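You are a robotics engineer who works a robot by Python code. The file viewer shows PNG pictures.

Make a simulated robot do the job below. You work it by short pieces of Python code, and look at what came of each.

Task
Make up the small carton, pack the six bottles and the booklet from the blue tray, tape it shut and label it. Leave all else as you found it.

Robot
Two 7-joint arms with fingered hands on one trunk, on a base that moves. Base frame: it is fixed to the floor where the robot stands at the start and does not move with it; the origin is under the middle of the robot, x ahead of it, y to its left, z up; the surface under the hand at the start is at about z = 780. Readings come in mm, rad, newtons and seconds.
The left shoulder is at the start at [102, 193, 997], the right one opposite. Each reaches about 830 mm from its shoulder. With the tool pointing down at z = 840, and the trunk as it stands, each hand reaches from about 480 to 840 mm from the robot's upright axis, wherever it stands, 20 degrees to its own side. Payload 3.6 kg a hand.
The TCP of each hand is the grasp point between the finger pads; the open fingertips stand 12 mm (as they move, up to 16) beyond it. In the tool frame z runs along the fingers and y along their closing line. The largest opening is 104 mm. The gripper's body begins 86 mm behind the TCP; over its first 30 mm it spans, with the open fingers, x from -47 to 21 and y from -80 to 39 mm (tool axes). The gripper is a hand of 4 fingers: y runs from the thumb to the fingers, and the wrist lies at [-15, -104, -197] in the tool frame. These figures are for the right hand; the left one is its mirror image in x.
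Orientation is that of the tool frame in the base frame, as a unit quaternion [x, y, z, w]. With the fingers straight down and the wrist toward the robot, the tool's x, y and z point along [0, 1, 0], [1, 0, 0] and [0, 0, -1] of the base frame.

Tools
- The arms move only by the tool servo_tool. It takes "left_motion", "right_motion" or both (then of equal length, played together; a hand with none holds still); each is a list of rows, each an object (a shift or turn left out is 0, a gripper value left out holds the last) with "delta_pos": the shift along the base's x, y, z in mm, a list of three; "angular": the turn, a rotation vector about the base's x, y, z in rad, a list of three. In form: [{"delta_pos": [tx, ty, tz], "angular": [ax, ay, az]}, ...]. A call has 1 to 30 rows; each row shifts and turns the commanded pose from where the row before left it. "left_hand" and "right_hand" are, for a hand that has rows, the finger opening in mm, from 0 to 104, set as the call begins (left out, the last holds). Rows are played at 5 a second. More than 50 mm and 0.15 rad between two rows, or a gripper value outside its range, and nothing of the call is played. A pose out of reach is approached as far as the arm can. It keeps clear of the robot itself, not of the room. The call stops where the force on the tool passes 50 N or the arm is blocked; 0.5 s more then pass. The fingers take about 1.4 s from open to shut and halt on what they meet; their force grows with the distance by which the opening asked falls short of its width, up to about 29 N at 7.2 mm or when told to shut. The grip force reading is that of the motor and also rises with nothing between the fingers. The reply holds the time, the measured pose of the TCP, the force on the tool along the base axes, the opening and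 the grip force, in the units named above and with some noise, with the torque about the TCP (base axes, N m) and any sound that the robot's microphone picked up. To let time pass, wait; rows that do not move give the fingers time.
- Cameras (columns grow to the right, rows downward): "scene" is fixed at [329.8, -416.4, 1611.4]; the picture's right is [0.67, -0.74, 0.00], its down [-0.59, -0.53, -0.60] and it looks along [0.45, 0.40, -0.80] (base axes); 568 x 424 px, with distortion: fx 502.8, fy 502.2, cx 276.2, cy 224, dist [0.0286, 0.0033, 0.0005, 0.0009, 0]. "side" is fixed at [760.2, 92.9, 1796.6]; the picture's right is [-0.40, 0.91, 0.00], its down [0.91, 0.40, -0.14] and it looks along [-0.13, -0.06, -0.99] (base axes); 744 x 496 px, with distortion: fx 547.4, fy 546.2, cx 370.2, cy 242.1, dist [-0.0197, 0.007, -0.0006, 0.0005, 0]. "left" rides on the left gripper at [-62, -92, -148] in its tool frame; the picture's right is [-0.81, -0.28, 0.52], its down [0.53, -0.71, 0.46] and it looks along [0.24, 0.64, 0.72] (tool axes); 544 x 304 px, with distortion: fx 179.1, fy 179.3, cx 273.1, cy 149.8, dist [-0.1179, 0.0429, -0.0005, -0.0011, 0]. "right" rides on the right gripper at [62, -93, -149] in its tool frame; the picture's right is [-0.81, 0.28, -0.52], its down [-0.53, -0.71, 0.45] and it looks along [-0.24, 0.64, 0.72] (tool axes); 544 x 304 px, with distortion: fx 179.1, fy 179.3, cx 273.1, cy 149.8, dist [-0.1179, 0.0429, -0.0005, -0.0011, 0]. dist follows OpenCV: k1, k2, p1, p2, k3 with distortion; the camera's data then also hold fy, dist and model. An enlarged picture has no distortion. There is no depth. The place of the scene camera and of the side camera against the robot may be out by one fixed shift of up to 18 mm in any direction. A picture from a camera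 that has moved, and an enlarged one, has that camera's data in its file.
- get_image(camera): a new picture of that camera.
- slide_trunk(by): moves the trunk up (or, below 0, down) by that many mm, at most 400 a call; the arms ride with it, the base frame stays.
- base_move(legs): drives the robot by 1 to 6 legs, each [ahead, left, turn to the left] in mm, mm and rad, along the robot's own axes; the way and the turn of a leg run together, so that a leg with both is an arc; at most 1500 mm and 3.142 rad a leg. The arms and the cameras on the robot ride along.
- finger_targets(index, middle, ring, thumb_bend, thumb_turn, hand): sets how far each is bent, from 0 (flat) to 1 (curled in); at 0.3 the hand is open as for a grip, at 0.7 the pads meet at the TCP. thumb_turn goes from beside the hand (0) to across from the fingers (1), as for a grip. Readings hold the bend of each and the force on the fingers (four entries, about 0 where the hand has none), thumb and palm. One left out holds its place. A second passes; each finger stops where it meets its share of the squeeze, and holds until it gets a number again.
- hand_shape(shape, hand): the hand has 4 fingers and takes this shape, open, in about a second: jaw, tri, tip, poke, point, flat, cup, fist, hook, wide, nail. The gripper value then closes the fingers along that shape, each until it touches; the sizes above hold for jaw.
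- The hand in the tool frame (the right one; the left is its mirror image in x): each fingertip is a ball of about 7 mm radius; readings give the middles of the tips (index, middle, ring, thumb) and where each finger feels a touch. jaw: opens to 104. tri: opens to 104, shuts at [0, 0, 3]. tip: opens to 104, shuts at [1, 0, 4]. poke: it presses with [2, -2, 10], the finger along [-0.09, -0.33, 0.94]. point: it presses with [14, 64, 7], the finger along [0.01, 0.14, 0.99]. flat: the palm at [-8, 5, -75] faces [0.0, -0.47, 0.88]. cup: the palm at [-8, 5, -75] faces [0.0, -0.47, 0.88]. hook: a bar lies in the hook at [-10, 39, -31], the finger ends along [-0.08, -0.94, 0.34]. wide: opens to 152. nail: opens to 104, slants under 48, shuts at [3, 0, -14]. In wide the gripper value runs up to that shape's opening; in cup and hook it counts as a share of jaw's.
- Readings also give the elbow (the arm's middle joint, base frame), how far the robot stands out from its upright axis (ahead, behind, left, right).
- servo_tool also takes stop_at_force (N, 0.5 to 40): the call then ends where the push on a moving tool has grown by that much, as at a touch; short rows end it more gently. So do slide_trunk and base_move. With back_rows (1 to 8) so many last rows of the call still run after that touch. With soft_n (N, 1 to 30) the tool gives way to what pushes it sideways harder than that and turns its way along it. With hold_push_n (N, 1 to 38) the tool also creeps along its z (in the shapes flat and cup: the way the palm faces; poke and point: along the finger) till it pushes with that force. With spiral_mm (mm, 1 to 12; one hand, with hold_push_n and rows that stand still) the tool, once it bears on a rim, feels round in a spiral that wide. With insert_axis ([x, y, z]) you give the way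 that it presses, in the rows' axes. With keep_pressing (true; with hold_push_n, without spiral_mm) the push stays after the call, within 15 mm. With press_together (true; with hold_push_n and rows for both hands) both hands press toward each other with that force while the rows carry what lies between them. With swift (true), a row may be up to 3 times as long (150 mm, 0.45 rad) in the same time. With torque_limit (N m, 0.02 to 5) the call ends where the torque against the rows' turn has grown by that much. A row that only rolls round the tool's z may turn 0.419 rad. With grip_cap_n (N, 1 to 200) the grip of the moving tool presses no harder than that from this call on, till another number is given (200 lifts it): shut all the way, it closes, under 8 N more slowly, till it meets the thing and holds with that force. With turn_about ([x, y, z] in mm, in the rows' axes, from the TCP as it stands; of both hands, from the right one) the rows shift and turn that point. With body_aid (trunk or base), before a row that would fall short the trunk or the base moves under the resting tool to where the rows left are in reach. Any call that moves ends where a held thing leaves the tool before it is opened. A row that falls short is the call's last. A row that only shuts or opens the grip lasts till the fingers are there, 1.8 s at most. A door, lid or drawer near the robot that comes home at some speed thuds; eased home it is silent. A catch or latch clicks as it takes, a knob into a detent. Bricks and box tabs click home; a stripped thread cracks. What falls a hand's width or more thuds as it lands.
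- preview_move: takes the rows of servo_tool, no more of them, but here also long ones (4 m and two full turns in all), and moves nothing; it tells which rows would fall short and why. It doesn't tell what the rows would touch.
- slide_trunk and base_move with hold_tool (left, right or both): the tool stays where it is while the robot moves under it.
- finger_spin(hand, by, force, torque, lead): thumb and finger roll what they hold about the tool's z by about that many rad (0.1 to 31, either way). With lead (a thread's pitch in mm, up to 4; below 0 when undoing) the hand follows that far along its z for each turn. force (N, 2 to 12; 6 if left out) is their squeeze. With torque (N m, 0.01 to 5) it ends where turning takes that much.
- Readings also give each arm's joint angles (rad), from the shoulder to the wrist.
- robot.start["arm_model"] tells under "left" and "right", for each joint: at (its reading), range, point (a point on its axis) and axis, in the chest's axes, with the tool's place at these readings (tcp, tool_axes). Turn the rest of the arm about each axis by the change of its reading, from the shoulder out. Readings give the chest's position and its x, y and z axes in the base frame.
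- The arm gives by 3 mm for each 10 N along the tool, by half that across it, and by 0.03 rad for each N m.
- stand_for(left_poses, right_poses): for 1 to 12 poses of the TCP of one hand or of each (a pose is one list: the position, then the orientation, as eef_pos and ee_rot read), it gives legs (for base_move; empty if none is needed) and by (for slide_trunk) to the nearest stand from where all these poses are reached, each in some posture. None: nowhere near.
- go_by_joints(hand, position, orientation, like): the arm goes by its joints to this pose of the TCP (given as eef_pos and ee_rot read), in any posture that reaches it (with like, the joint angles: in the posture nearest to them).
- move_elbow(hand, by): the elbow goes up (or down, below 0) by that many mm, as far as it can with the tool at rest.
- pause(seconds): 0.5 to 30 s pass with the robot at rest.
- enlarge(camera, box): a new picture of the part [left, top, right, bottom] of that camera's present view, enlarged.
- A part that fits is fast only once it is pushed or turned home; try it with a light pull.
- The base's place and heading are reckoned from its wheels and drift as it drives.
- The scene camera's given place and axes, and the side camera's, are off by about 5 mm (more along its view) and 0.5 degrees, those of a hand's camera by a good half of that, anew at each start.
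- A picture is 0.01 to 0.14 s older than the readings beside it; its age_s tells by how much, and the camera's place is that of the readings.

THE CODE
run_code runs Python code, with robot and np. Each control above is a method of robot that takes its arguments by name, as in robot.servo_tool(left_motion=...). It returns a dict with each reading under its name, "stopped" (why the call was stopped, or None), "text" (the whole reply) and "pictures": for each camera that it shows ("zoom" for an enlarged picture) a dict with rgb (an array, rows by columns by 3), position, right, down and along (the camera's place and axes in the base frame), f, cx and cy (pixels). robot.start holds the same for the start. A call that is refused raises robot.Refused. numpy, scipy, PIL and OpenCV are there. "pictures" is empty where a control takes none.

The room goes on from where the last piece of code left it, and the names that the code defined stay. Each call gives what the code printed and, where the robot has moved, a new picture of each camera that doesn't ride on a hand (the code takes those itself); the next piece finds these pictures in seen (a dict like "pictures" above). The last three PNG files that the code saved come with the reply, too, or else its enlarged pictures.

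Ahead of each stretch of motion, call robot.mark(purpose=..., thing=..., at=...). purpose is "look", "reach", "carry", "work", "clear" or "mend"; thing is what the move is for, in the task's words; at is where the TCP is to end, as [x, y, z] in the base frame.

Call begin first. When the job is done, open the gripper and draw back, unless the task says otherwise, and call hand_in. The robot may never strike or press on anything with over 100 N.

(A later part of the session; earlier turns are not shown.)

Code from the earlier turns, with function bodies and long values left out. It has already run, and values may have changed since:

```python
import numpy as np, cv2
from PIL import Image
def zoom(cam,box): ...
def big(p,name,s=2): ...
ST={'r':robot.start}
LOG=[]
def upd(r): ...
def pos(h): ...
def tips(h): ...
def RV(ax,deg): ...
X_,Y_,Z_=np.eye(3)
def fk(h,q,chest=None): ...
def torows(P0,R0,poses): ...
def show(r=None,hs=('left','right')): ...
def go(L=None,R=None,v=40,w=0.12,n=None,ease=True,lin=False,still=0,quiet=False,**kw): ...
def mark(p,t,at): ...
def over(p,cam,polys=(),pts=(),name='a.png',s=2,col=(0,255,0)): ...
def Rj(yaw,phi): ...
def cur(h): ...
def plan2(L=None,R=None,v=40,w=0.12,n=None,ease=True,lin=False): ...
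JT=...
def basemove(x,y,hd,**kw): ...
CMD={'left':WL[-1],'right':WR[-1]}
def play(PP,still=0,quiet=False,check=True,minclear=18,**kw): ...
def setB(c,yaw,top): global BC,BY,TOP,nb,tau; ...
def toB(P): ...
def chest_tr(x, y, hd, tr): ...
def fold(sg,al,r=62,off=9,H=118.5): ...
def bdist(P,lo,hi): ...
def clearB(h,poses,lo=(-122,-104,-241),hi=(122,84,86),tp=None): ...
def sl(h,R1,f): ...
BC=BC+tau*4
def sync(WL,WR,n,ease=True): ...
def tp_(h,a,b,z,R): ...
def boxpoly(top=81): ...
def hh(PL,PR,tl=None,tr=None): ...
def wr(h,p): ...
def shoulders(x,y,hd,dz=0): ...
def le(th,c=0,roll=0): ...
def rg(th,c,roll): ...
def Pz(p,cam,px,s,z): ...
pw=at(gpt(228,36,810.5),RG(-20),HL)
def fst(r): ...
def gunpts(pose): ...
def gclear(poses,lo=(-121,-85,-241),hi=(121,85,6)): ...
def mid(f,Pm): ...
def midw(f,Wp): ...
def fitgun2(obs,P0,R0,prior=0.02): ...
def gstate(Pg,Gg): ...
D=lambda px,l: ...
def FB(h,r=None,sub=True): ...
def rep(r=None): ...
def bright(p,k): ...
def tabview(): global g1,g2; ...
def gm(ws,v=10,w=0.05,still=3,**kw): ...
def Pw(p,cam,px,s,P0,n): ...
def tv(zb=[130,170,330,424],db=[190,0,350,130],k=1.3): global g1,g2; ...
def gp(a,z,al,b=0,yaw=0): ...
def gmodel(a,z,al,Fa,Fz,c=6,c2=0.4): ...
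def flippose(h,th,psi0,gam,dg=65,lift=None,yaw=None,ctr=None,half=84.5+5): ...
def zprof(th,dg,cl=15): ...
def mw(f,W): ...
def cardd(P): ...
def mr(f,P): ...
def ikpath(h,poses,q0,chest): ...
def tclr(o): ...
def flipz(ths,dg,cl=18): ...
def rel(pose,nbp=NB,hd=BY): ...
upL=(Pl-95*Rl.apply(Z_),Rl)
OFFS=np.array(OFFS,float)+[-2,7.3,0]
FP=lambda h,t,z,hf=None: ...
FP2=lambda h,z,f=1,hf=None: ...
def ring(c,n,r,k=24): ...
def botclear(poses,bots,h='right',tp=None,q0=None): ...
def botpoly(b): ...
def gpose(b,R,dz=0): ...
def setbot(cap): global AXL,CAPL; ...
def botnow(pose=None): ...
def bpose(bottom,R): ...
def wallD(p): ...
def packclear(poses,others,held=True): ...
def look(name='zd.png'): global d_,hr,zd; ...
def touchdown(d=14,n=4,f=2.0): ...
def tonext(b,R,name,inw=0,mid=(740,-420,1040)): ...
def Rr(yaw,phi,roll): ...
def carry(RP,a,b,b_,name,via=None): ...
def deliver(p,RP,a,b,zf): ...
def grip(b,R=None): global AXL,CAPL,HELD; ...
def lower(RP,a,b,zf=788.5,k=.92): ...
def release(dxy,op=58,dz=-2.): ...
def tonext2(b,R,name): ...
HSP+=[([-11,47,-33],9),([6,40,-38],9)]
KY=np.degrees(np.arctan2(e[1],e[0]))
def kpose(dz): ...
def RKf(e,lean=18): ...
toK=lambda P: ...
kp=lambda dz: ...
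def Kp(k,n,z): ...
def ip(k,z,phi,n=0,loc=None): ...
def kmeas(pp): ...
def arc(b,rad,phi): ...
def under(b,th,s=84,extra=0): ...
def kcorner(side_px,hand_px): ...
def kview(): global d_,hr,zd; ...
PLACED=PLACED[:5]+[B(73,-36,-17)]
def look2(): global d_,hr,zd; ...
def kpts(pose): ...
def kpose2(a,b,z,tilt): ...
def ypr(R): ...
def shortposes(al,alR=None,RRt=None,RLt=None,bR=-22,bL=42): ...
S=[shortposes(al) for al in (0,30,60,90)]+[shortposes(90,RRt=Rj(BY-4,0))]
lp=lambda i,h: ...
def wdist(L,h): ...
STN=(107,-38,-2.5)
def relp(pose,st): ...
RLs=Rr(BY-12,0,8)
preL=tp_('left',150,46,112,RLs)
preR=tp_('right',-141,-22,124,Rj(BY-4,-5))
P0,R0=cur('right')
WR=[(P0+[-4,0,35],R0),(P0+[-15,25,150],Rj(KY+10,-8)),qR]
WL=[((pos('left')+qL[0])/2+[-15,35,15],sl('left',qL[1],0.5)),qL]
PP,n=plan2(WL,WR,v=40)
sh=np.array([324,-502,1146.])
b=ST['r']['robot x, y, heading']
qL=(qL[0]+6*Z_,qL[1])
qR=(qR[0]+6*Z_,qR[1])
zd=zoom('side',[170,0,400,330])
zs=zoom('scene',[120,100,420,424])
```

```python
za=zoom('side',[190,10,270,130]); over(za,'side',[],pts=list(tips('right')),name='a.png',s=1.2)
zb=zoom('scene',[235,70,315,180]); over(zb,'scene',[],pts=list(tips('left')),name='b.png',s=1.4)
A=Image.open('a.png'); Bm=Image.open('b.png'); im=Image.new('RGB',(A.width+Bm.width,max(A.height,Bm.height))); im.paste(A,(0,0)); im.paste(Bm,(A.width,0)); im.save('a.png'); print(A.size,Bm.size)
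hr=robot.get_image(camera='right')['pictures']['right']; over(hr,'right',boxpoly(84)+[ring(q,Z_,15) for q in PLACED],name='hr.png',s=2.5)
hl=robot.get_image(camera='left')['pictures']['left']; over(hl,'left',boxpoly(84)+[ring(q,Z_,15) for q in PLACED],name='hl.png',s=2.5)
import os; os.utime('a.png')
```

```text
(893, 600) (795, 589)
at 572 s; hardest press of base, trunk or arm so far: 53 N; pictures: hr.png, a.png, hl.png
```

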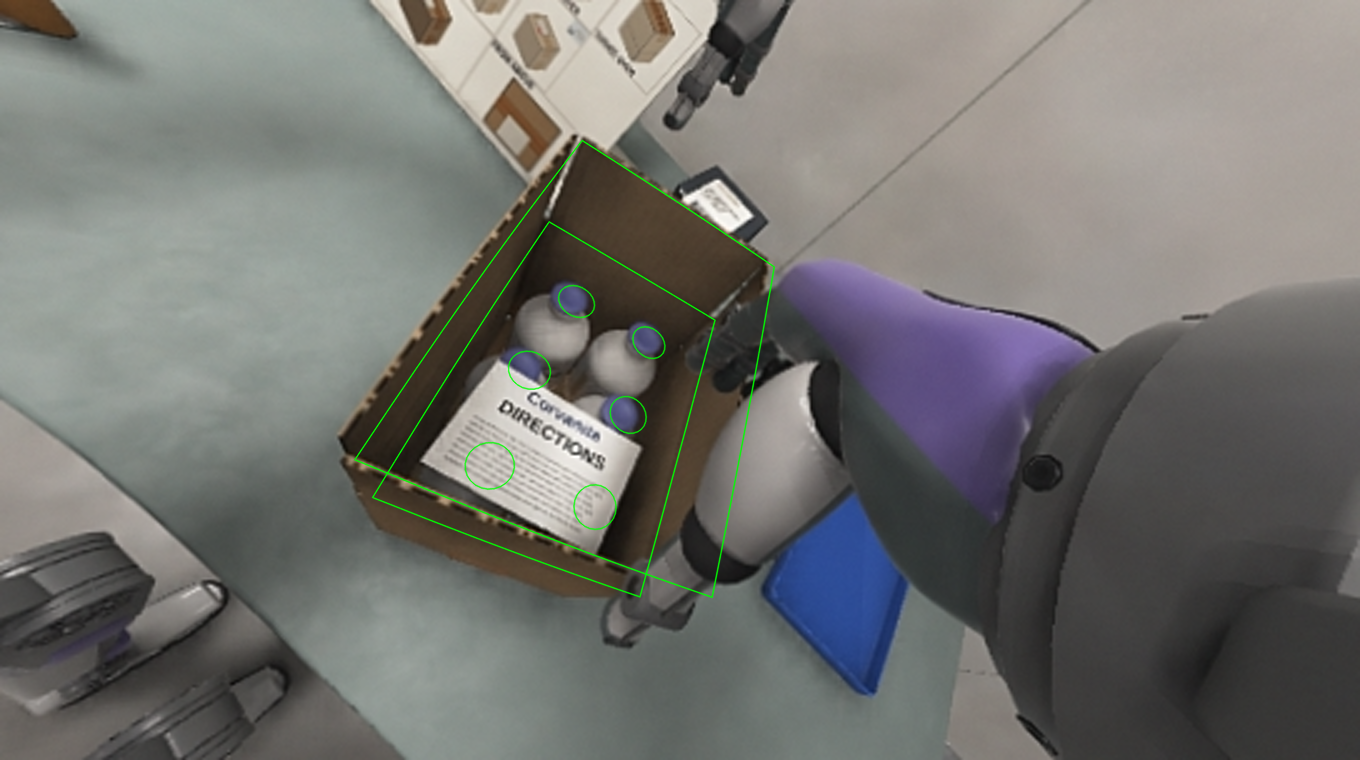

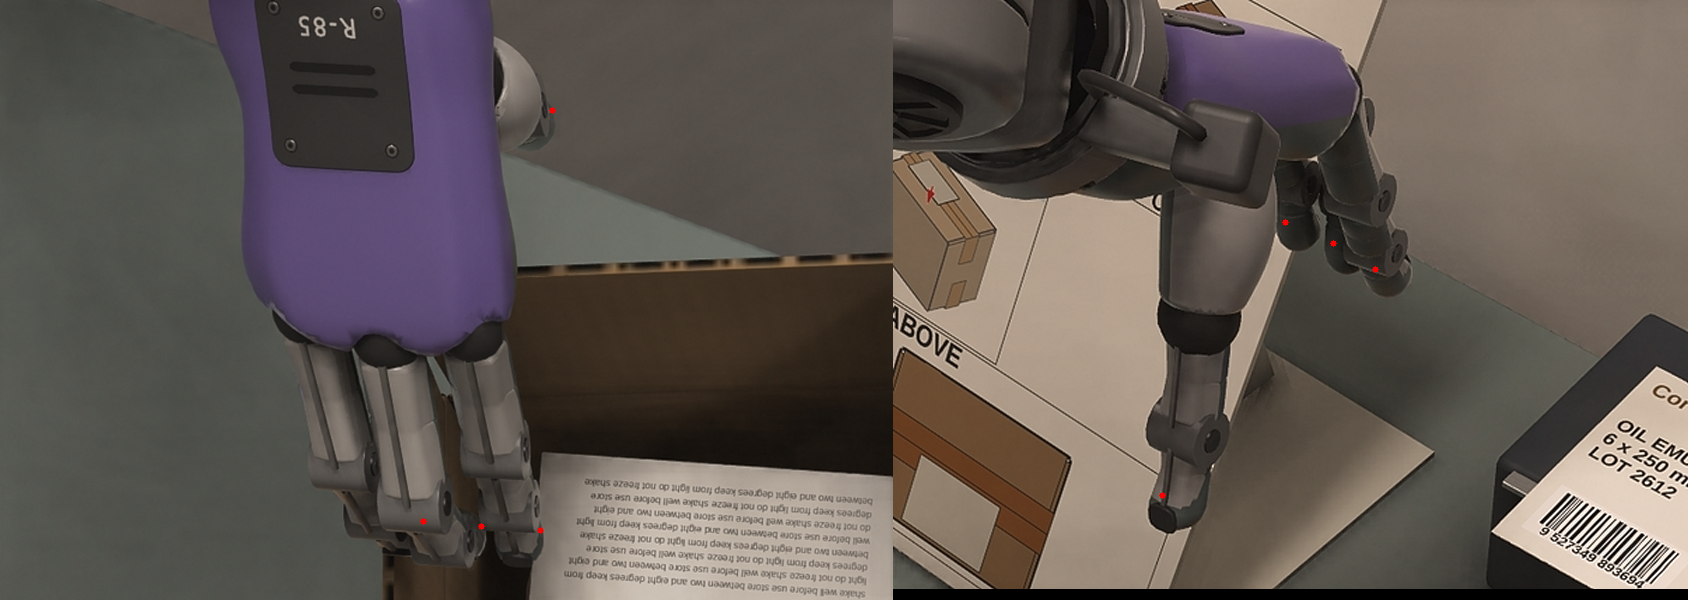

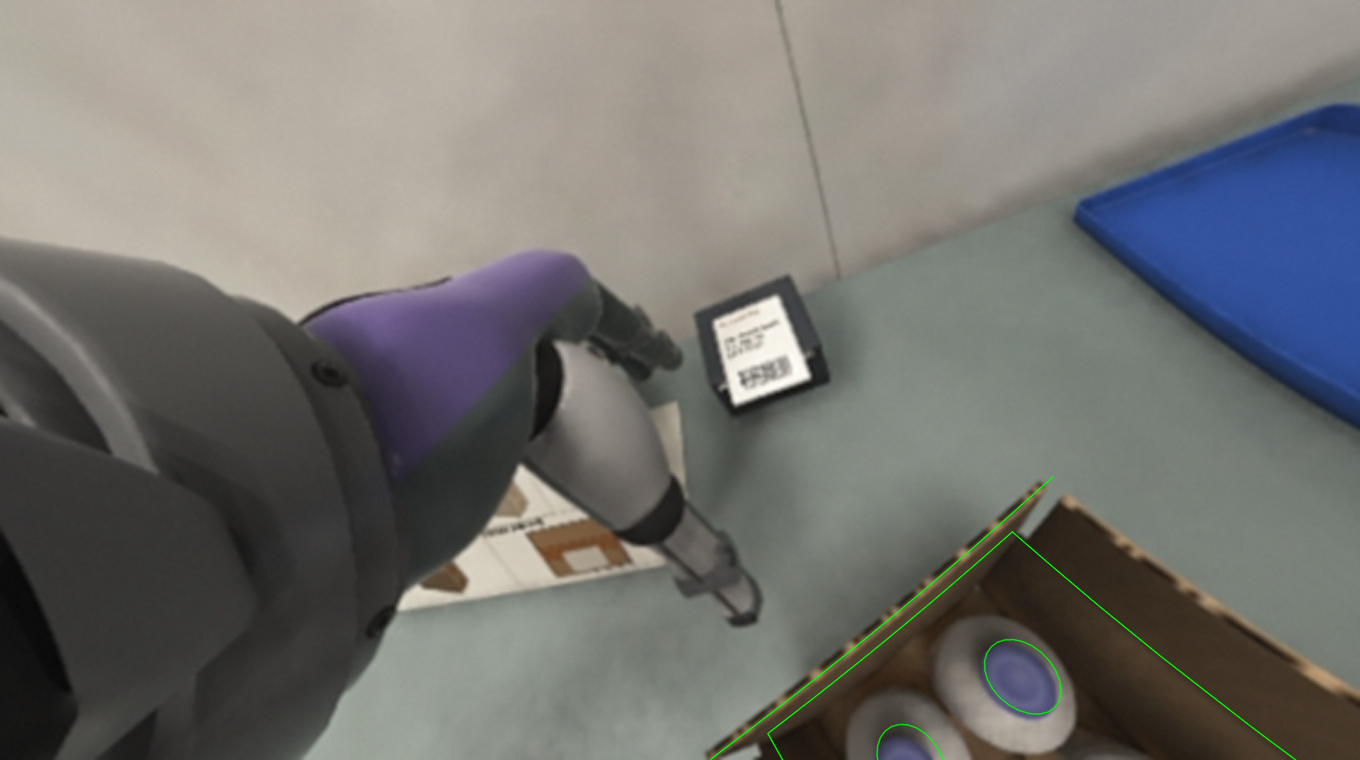

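```python
dO=np.array([2.5,-4.2,0]); OFFS=OFFS+dO; setB(BC[:2]-dO[:2],BY,941); PLACED=[q-dO for q in PLACED]
over(hr,'right',boxpoly(84)+[ring(q,Z_,15) for q in PLACED],name='hr.png',s=2.5)
over(hl,'left',boxpoly(84)+[ring(q,Z_,15) for q in PLACED],name='hl.png',s=2.5)
def flapd(p,sg,al,L=80):
    a,b,z=toB(p); t=np.radians(al); d=np.array([-sg*np.sin(t),np.cos(t)]); v=np.array([a-sg*118.5,z]); k=np.clip(v@d,0,L); return np.linalg.norm(v-k*d)-1.5
def sp(aL_,aR_,phi):
    aL,zL=fold(1,aL_,62,10); aR,zR=fold(-1,aR_,62,9)
    return tp_('left',aL,44,zL,Rr(BY-12,0,8)),tp_('right',aR,-22,zR,Rj(BY-3,phi))
SEQ=[(-14,-8,-5),(5,3,-4),(25,15,-2),(45,28,1),(62,42,4),(76,56,6),(85,70,6),(88,82,4),(89,89,0)]
SP=[sp(*s) for s in SEQ]
print('hh',hh([s[0] for s in SP],[s[1] for s in SP]))
print('right fingers to far flap',[round(min(flapd(s[1][0]+s[1][1].apply(t),1,q[0]) for t in JT['right'][:3])-7.3) for s,q in zip(SP,SEQ)])
print('left fingers',[toB(s[0][0]+s[0][1].apply(JT['left'][2])).round(0) for s in SP])
print('right ring',[toB(s[1][0]+s[1][1].apply(JT['right'][2])).round(0) for s in SP])
print('right body min b',[round(min(toB(s[1][0]+s[1][1].apply(np.array(p,float)))[1]-r_ for p,r_ in HSP[:10])) for s in SP])
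shs,ch=shoulders(111.5,-30.5,-4.53); print(shs,[round(np.linalg.norm(wr('right',s[1])-shs['right'])) for s in SP])
```

```text
hh [123, 97, 69, 43, 24, 12, 10, 15, 22]
right fingers to far flap [137, 112, 71, 33, 17, 24, 25, 13, -2]
left fingers [array([265.,  45.,  56.]), array([245.,  45.,  61.]), array([223.,  45.,  59.]), array([204.,  45.,  50.]), array([190.,  45.,  37.]), array([183.,  45.,  23.]), array([180.,  45.,  14.]), array([179.,  45.,  11.]), array([179.,  45.,  10.])]
right ring [array([-19., -57.,  52.]), array([ -8., -57.,  56.]), array([  6., -57.,  60.]), array([ 19., -57.,  63.]), array([ 33., -57.,  62.]), array([ 44., -57.,  57.]), array([ 53., -57.,  44.]), array([ 58., -57.,  28.]), array([ 60., -57.,  12.])]
right body min b [-74, -74, -73, -73, -73, -73, -73, -73, -73]
{'left': array([ 200. ,  156.2, 1153.2]), 'right': array([ 169.6, -227.8, 1153.5])} [288, 296, 300, 302, 304, 307, 314, 324, 338]
at 572 s; hardest press of base, trunk or arm so far: 53 N; pictures: hr.png, hl.png
```

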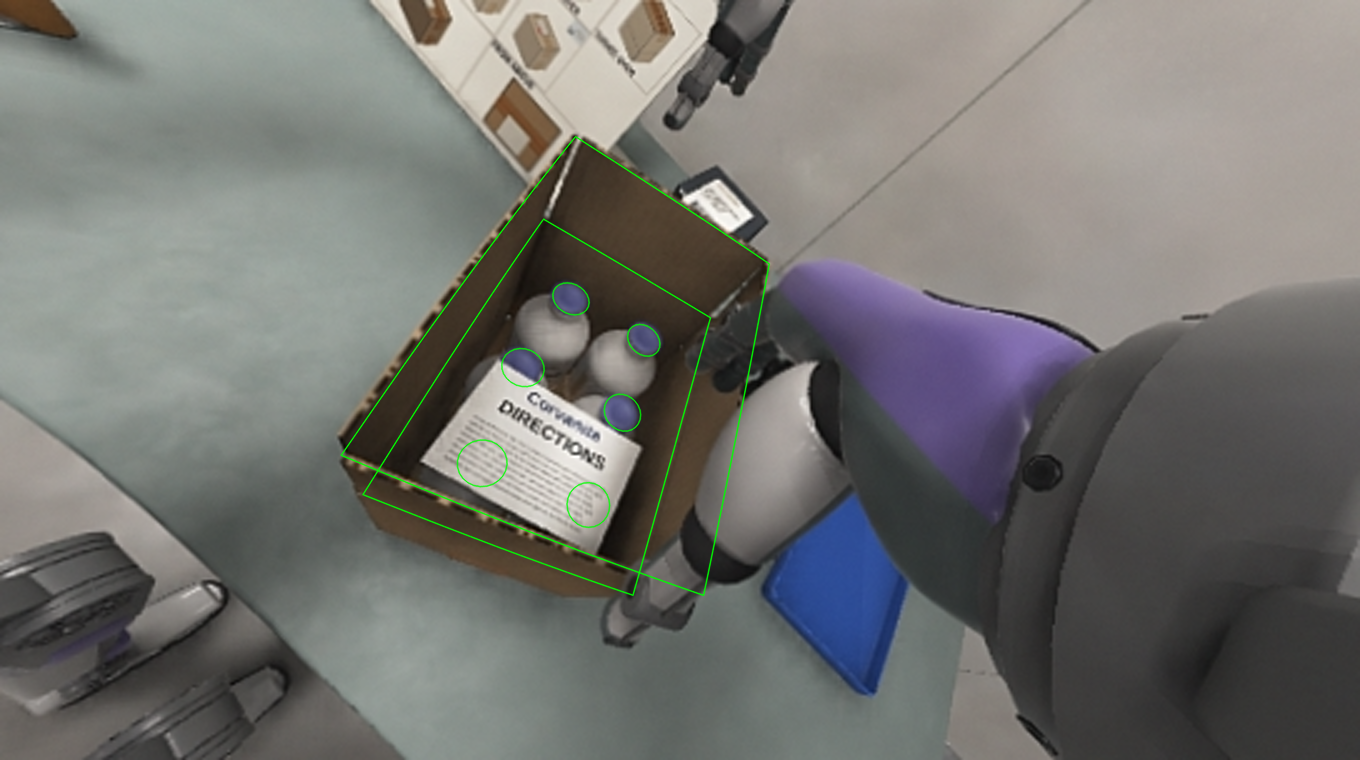

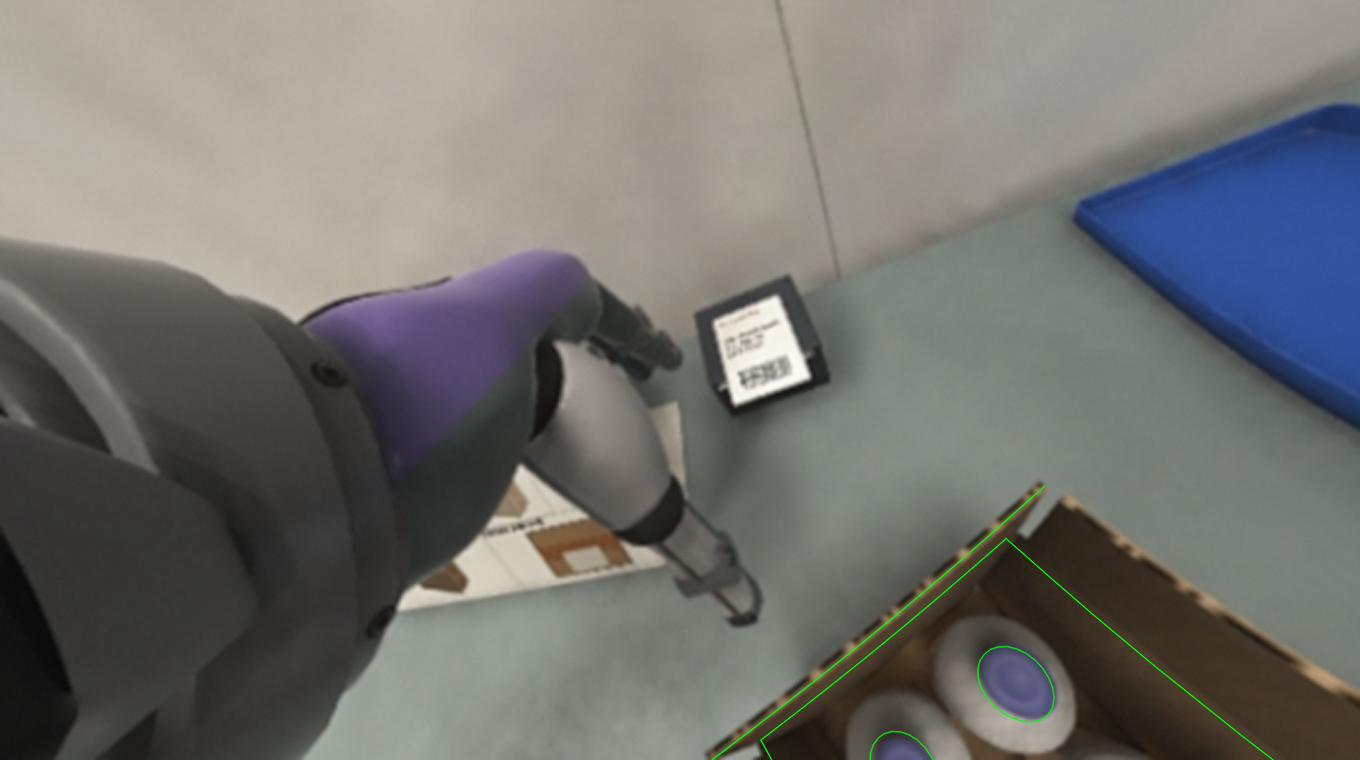

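```python
def sp(aL_,aR_,phi):
    aL,zL=fold(1,aL_,62,10); aR,zR=fold(-1,aR_,62,9)
    return tp_('left',aL,46,zL,Rr(BY-18,0,11)),tp_('right',aR,-19,zR,Rj(BY-3,phi))
SP=[sp(*s) for s in SEQ]
print('hh',hh([s[0] for s in SP],[s[1] for s in SP]))
print('left thumb base b',[round(max(toB(s[0][0]+s[0][1].apply(np.array(p,float)*[-1,1,1]))[1]+r_ for p,r_ in [HSP[0],HSP[1],HSP[9]])) for s in SP])
print('left body to left flap',[round(min(bdist(s[0][0]+s[0][1].apply(np.array(p,float)*[-1,1,1]),(-114,78.5,0),(114,84,85))-r_ for p,r_ in HSP)) for s in SP])
print('left tips',[toB(SP[-1][0][0]+SP[-1][0][1].apply(t)).round(0) for t in JT['left']])
```

```text
hh [126, 102, 75, 50, 31, 21, 19, 24, 28]
left thumb base b [77, 77, 77, 77, 77, 77, 77, 77, 77]
left body to left flap [57, 42, 29, 27, 23, 14, 5, 1, 0]
left tips [array([166.,   3.,  12.]), array([172.,  19.,   8.]), array([178.,  34.,   8.]), array([57., 46., 11.])]
at 572 s; hardest press of base, trunk or arm so far: 53 N; pictures: none, as the robot has not moved
```

```python
def lflap(pose): return min(bdist(pose[0]+pose[1].apply(np.array(p,float)*[-1,1,1]),(-114,78.5,0),(114,84,85))-r_ for p,r_ in HSP)
for bL,yw,ph,ln in [(40,-12,0,8),(40,-18,0,8),(38,-20,0,8),(38,-20,-5,8),(40,-25,-8,6),(36,-30,-8,6),(40,-12,-6,8),(34,-12,-6,10),(40,-35,-12,4)]:
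    Ls=[tp_('left',*np.insert(np.array(fold(1,s[0],62,10)),1,bL),Rr(BY+yw,ph,ln)) for s in SEQ]
    print((bL,yw,ph,ln),'hh',min(hh(Ls,[s[1] for s in SP])),'flap',round(min(lflap(p) for p in Ls)),'tips z',[round(toB(Ls[-1][0]+Ls[-1][1].apply(t))[2]) for t in JT['left']],'a',[round(toB(Ls[-1][0]+Ls[-1][1].apply(t))[0]) for t in JT['left']])
```

```text
(40, -12, 0, 8) hh 5 flap 5 tips z [12, 8, 10, 11] a [170, 174, 179, 57]
(40, -18, 0, 8) hh 7 flap 7 tips z [12, 8, 10, 11] a [166, 172, 178, 57]
(38, -20, 0, 8) hh 6 flap 8 tips z [12, 8, 10, 11] a [165, 171, 178, 57]
(38, -20, -5, 8) hh 10 flap 9 tips z [2, -2, -1, 11] a [164, 170, 177, 57]
(40, -25, -8, 6) hh 8 flap 14 tips z [-4, -8, -6, 11] a [158, 166, 174, 57]
(36, -30, -8, 6) hh 6 flap 20 tips z [-4, -8, -6, 11] a [153, 162, 172, 57]
(40, -12, -6, 8) hh 12 flap 4 tips z [0, -4, -3, 11] a [169, 173, 178, 57]
(34, -12, -6, 10) hh 13 flap 5 tips z [0, -4, -3, 11] a [169, 173, 178, 57]
(40, -35, -12, 4) hh 5 flap 25 tips z [-13, -15, -13, 11] a [146, 156, 167, 57]
at 572 s; hardest press of base, trunk or arm so far: 53 N; pictures: none, as the robot has not moved
```

```python
def sp(aL_,aR_,phi):
    aL,zL=fold(1,aL_,np.interp(aL_,[15,80],[63,48]),10); aR,zR=fold(-1,aR_,62,9)
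    return tp_('left',aL,42,zL,Rr(BY-22,-5,8)),tp_('right',aR,-19,zR,Rj(BY-3,phi))
SP=[sp(*s) for s in SEQ]
print('hh',hh([s[0] for s in SP],[s[1] for s in SP]),'flap',[round(lflap(s[0])) for s in SP])
assert min(hh([s[0] for s in SP],[s[1] for s in SP]))>14 and min(lflap(s[0]) for s in SP)>8
CMD.clear()
upL=tp_('left',146,40,88,Rr(BY-19,-3,8)); upR=tp_('right',-139,-20,90,Rj(BY-3,-5))
mark('work','short top flaps',SP[-1][1][0])
PP=sync([upL]+[s[0] for s in SP[:4]],[upR]+[s[1] for s in SP[:4]],11)
r=play(PP)
print([toB(tips(h)[3]).round(0) for h in('left','right')])
def hv(h='right',box=[90,40,370,304],pl=None):
    global hr
    hr=zoom(h,box); over(hr,h,boxpoly(84)[:1] if pl is None else pl,name='hr.png',s=2)
hv()
```

```text
hh [130, 104, 75, 50, 32, 22, 18, 22, 27] flap [63, 48, 38, 35, 26, 16, 9, 8, 7]
Traceback (most recent call last):
  File "code254", line 6, in <module>
    assert min(hh([s[0] for s in SP],[s[1] for s in SP]))>14 and min(lflap(s[0]) for s in SP)>8
           ^^^^^^^^^^^^^^^^^^^^^^^^^^^^^^^^^^^^^^^^^^^^^^^^^^^^^^^^^^^^^^^^^^^^^^^^^^^^^^^^^^^^
AssertionError
at 572 s; hardest press of base, trunk or arm so far: 53 N; pictures: none, as the robot has not moved
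```

```python
def sp(aL_,aR_,phi):
    aL,zL=fold(1,aL_,np.interp(aL_,[15,80],[63,48]),10); aR,zR=fold(-1,aR_,62,9)
    return tp_('left',aL,40,zL,Rr(BY-22,-5,8)),tp_('right',aR,-19,zR,Rj(BY-3,phi))
SP=[sp(*s) for s in SEQ]
CMD.clear()
upL=tp_('left',146,38,88,Rr(BY-19,-3,8)); upR=tp_('right',-139,-20,90,Rj(BY-3,-5))
mark('work','short top flaps',SP[-1][1][0])
PP=sync([upL]+[s[0] for s in SP[:4]],[upR]+[s[1] for s in SP[:4]],11)
r=play(PP)
print([toB(tips(h)[3]).round(0) for h in('left','right')])
def hv(h='right',box=[90,40,370,304],pl=None):
    global hr
    hr=zoom(h,box); over(hr,h,boxpoly(84)[:1] if pl is None else pl,name='hr.png',s=2)
hv()
```

```text
t 575.4 stopped: None
l pos [717.1 -57.1 995.9] F [36.3 21.5 14.6] T [-0.25, 0.82, -1.13] gap 96.6 grip 0.0 ff [0.0, 0.0, 0.0, 0.1, 41.8, 0.0]
r pos [ 550.4 -190.3 1005.8] F [-32.2 -21.2  17.2] T [-0.03, 0.39, 0.46] gap 101.5 grip 0.0 ff [0.0, 0.0, 0.0, 0.0, 40.6, 0.0]
   left_touch [None, None, None, [8.7, -46.4, 3.9]]
   right_touch [None, None, None, [-2.3, -64.9, -18.9]]
   left off by [13.6 13.  11.2] 0.1 deg
   right off by [-9.6 -6.7  2.8] 1.0 deg
[array([127.,  47.,  53.]), array([-129.,  -25.,   74.])]
at 576 s; hardest press of base, trunk or arm so far: 53 N; pictures: scene, side, hr.png
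```

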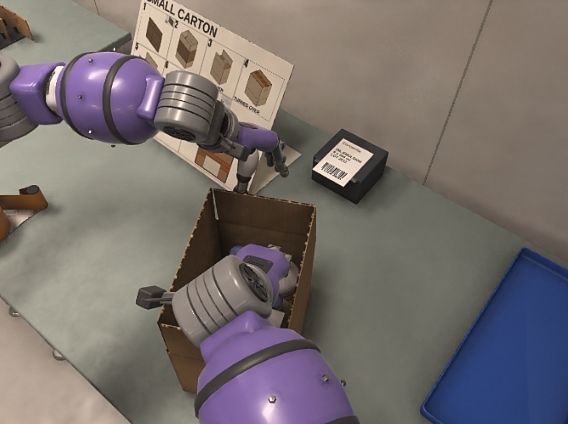

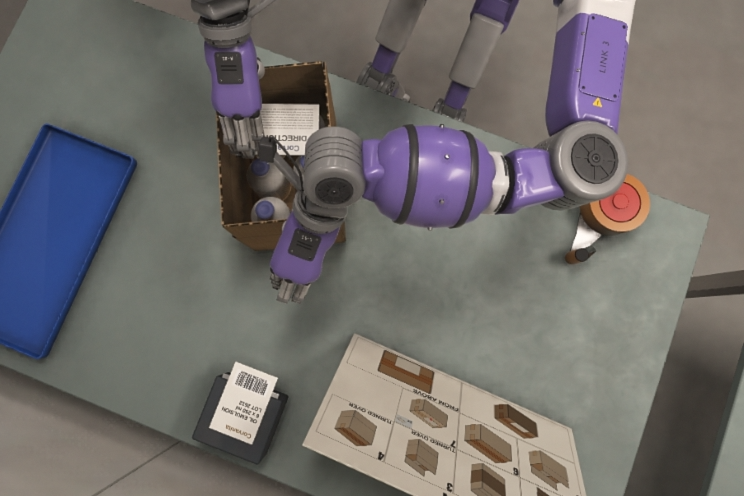

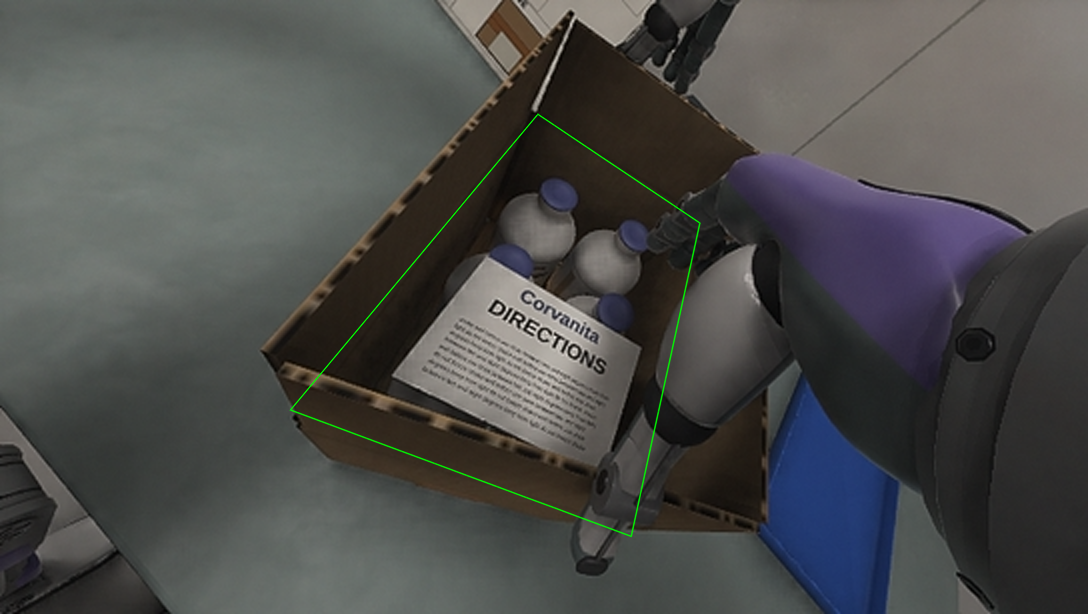

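```python
mark('mend','short top flaps',SP[0][1][0])
PP=sync([SP[2][0],SP[1][0],SP[0][0]],[SP[2][1],SP[1][1],SP[0][1]],5)
r=play(PP,still=1)
print([toB(tips(h)[3]).round(0) for h in('left','right')])
zd=zoom('side',[190,30,370,270]); over(zd,'side',boxpoly(84),name='zd.png',s=1.8)
zs=zoom('scene',[140,160,340,424]); over(zs,'scene',boxpoly(84),name='zs.png',s=2)
hv(pl=boxpoly(84))
```

```text
t 577.5 stopped: None
l pos [755.6 -43.6 996.4] F [2.  4.5 0.4] T [-0.01, 0.09, -0.15] gap 103.1 grip 0.0 ff [0.1, 0.0, 0.0, 0.0, 2.8, 0.1]
r pos [ 525.2 -204.   999.2] F [-4.1 -4.5  6.6] T [0.05, 0.13, 0.12] gap 96.5 grip 0.0 ff [0.0, 0.1, 0.0, 0.1, 8.3, 0.0]
   left_touch [None, None, None, [-15.1, -84.7, -2.1]]
   right_touch [None, None, None, [6.1, -37.6, -21.3]]
   right off by [ 0.  -3.5  1.2] 0.3 deg
[array([127.,  38.,  68.]), array([-128.,  -18.,   58.])]
at 579 s; hardest press of base, trunk or arm so far: 53 N; pictures: scene, side, zd.png, zs.png, hr.png
```

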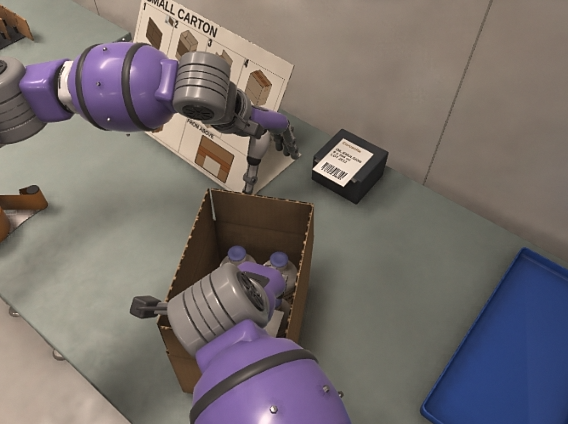

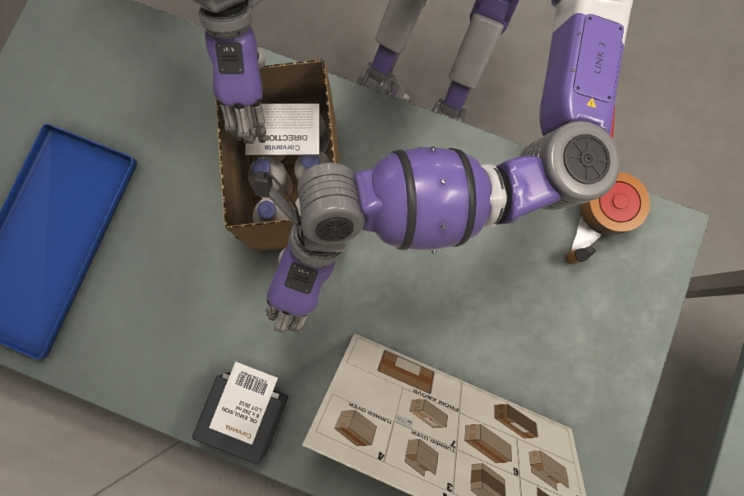

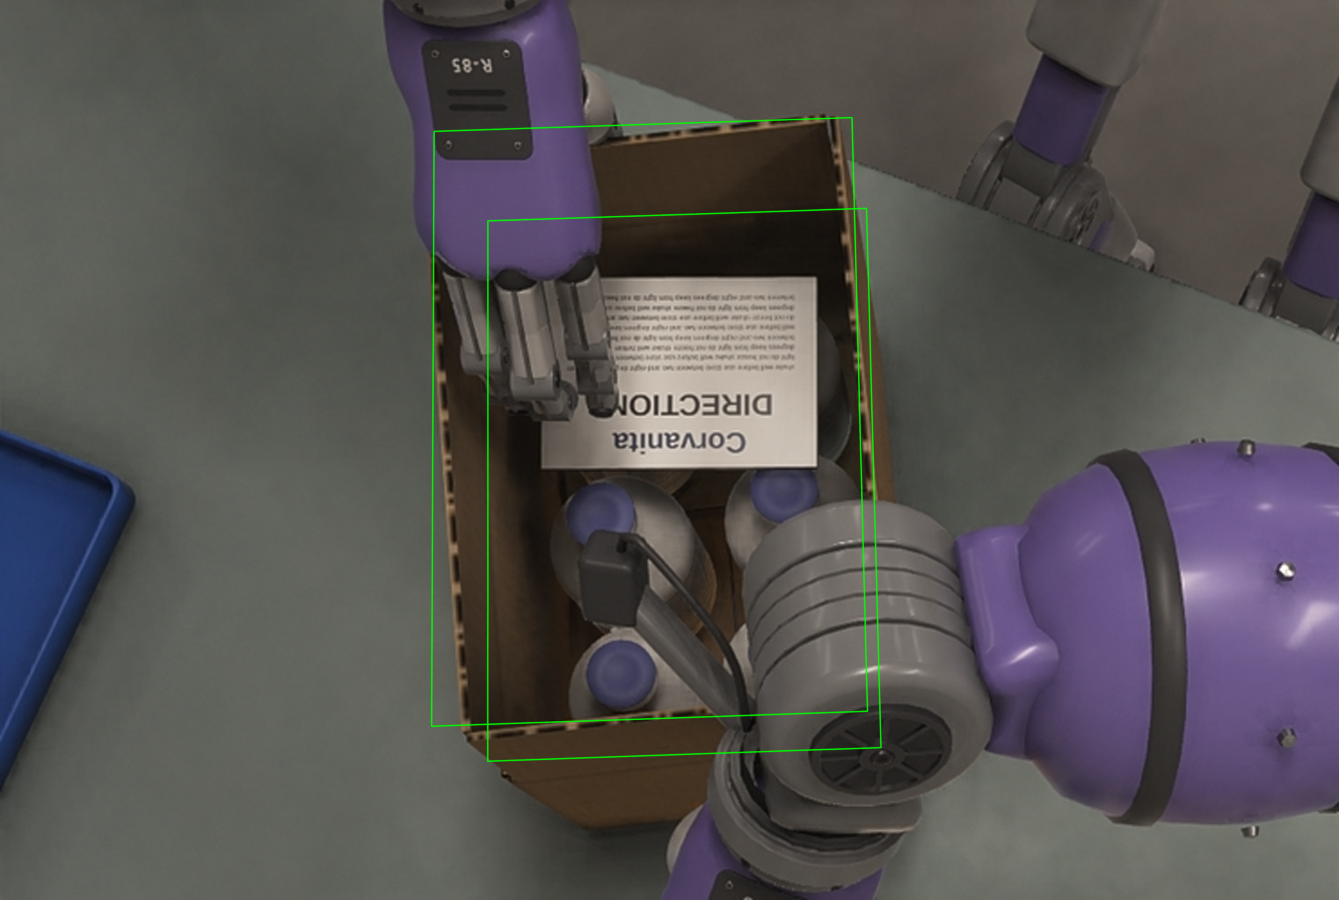

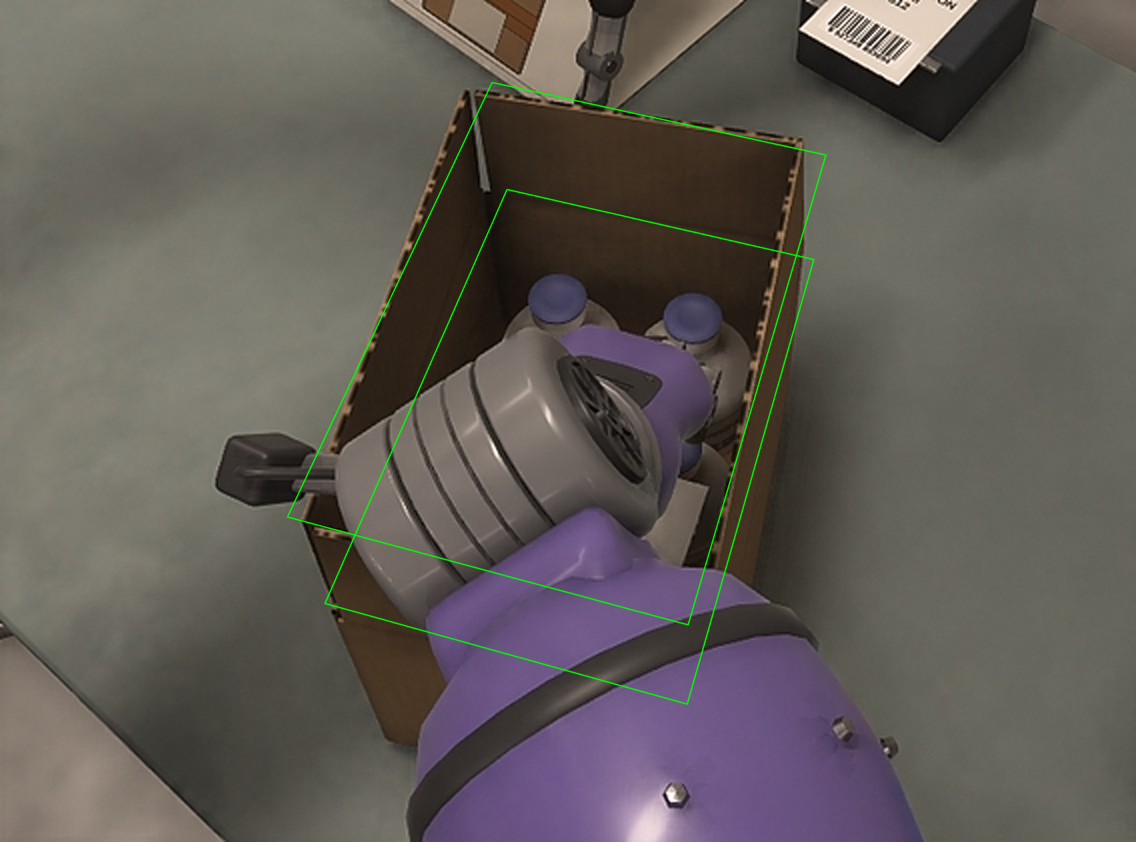

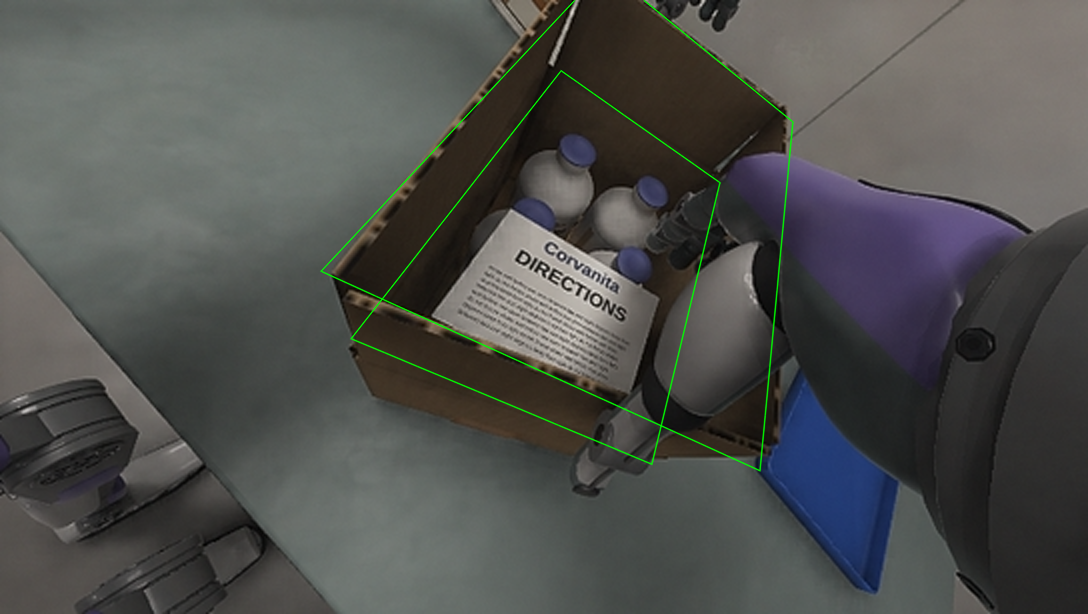

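```python
print(ST['r']['left_fingertips'],ST['r']['right_fingertips'],ST['r']['left_bend'],ST['r']['right_bend'])
ims=[]
for cam,box in [('side',[205,205,255,255]),('side',[300,40,350,90]),('scene',[290,185,340,235]),('scene',[185,170,235,220])]:
    z=zoom(cam,box); a=np.clip(z['rgb']*1.6,0,255).astype(np.uint8); h,w=a.shape[:2]; m=min(h,w); a=a[:,(w-m)//2:(w+m)//2]; ims.append(cv2.resize(a,(500,500),interpolation=cv2.INTER_CUBIC))
Image.fromarray(np.vstack([np.hstack(ims[:2]),np.hstack(ims[2:])])).save('a.png')
big(bright(zoom('right',[270,200,350,280]),1.8),'b.png',2)
big(bright(zoom('left',[250,100,544,304]),1.4),'c.png',2)
```

```text
[[-6.9, 53.6, 3.8], [11.2, 59.8, 3.5], [27.3, 59.1, -0.4], [-11.2, -74.7, -4.9]] [[6.2, 59.0, 3.1], [-11.4, 58.8, 3.8], [-26.9, 59.0, 1.2], [5.5, -49.1, 4.6]] [0.32, 0.3, 0.3, 0.03, 0.93] [0.31, 0.3, 0.3, 0.34, 0.96]
at 579 s; hardest press of base, trunk or arm so far: 53 N; pictures: a.png, b.png, c.png
```

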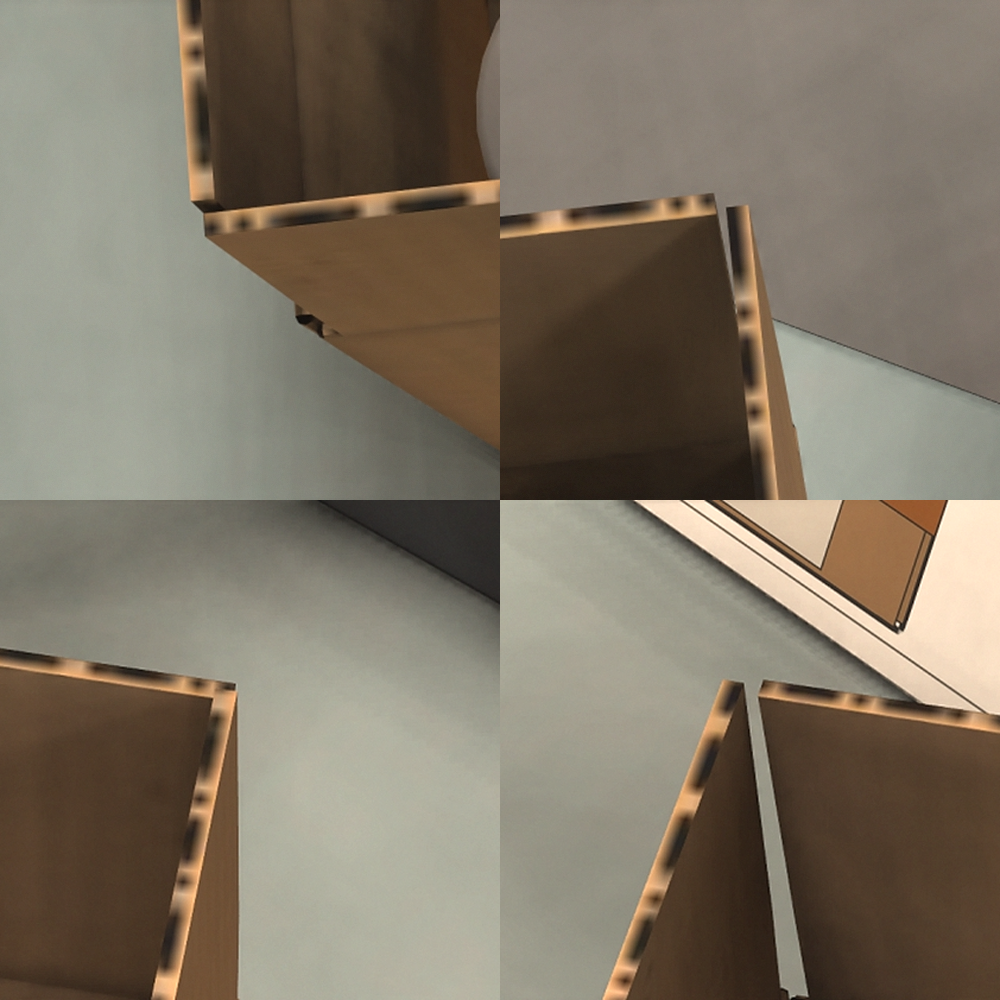

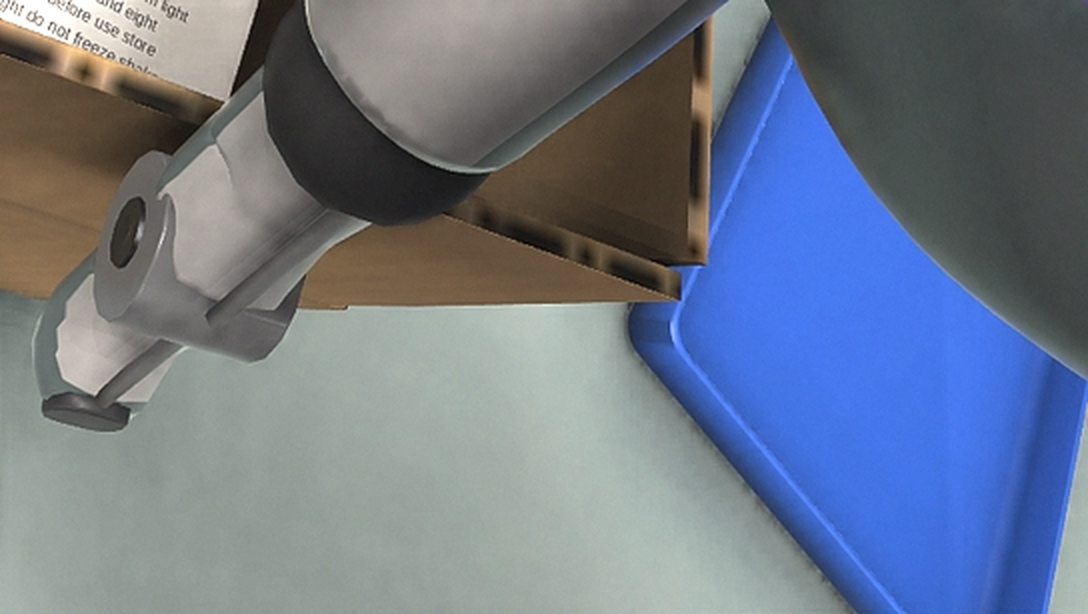

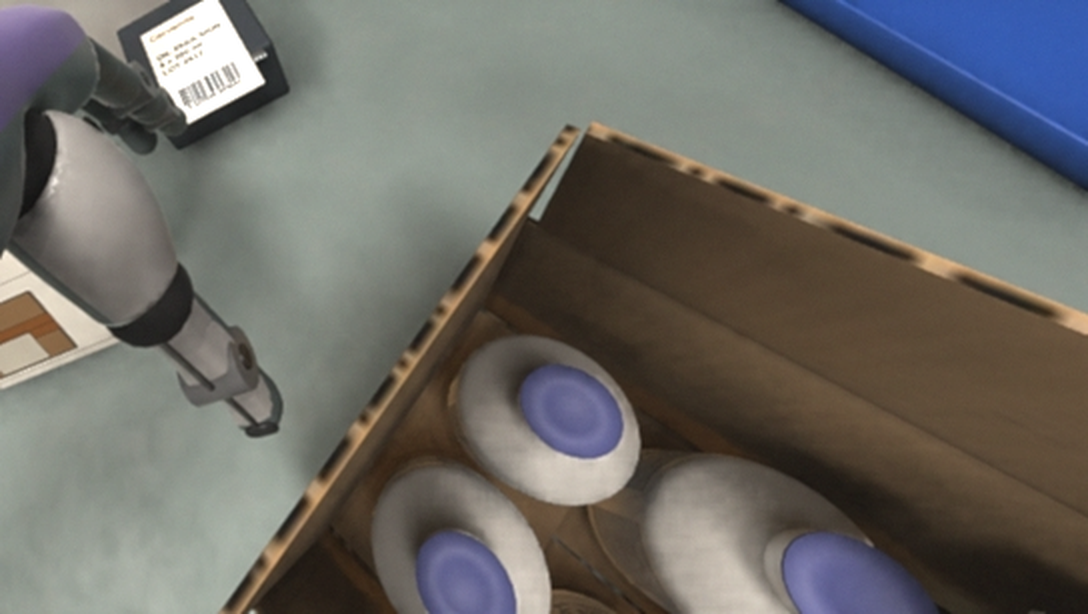

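```python
r=upd(robot.pause(seconds=0.5)); show(r); print(r['left_fingertips'][3],r['right_fingertips'][3])
D=lambda px,z=1025: toB(Pz(zd,'side',px,1.8,z))[:2].round(1)
Rt=[D((437,260)),D((465,731))]; Lt=[D((834,122)),D((872,490))]; Nr=[D((594,145)),D((824,117))]; Fr=[D((469,738)),D((700,712))]
print(Rt,Lt,Nr,Fr)
ang=lambda p,q: np.degrees(np.arctan2(*(q-p)[::-1]))
print(ang(*Rt),ang(*Lt),ang(*Nr)-90,ang(*Fr)-90)
Sx=lambda px,z=1025: toB(Pz(zs,'scene',px,2,z))[:2].round(1)
print('scene left',Sx((468,92)),Sx((337,440)),'right',Sx((799,143)),Sx((718,560)),'far',Sx((478,93)),Sx((800,140)))
```

```text
t 579.3 stopped: None
l pos [756.  -44.6 995.3] F [-0.1 -0.8  0.1] T [0.01, -0.03, -0.05] gap 102.5 grip 0.0 ff [0.1, 0.0, 0.0, 0.0, 0.1, 0.0]
r pos [ 525.1 -204.2  997.7] F [ 0.6 -0.3  0.3] T [-0.02, 0.06, 0.01] gap 95.0 grip 0.1 ff [0.1, 0.0, 0.0, 0.1, 0.0, 0.0]
   left_mean force [-0.24, -0.01, -0.03]
   right_mean force [-0.41, -0.44, -0.09]
[-0.2, -59.6, 2.2] [-0.2, -58.5, 1.6]
[array([-65.3, -80.5]), array([120.9, -69.3])] [array([-116.7,   75.1]), array([32.8, 86.1])] [array([-110.5,  -19.2]), array([-119. ,   71.2])] [array([123.7, -67.8]), array([116.8,  19.1])]
3.442215285897378 4.208159847783696 5.371531660564912 4.539852511518362
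scene left [109.4  90.7] [-81.6  76.6] right [121.9 -68.6] [-90.1 -86.3] far [110.1  85.9] [123.8 -68.6]
at 579 s; hardest press of base, trunk or arm so far: 53 N; pictures: scene, side
```

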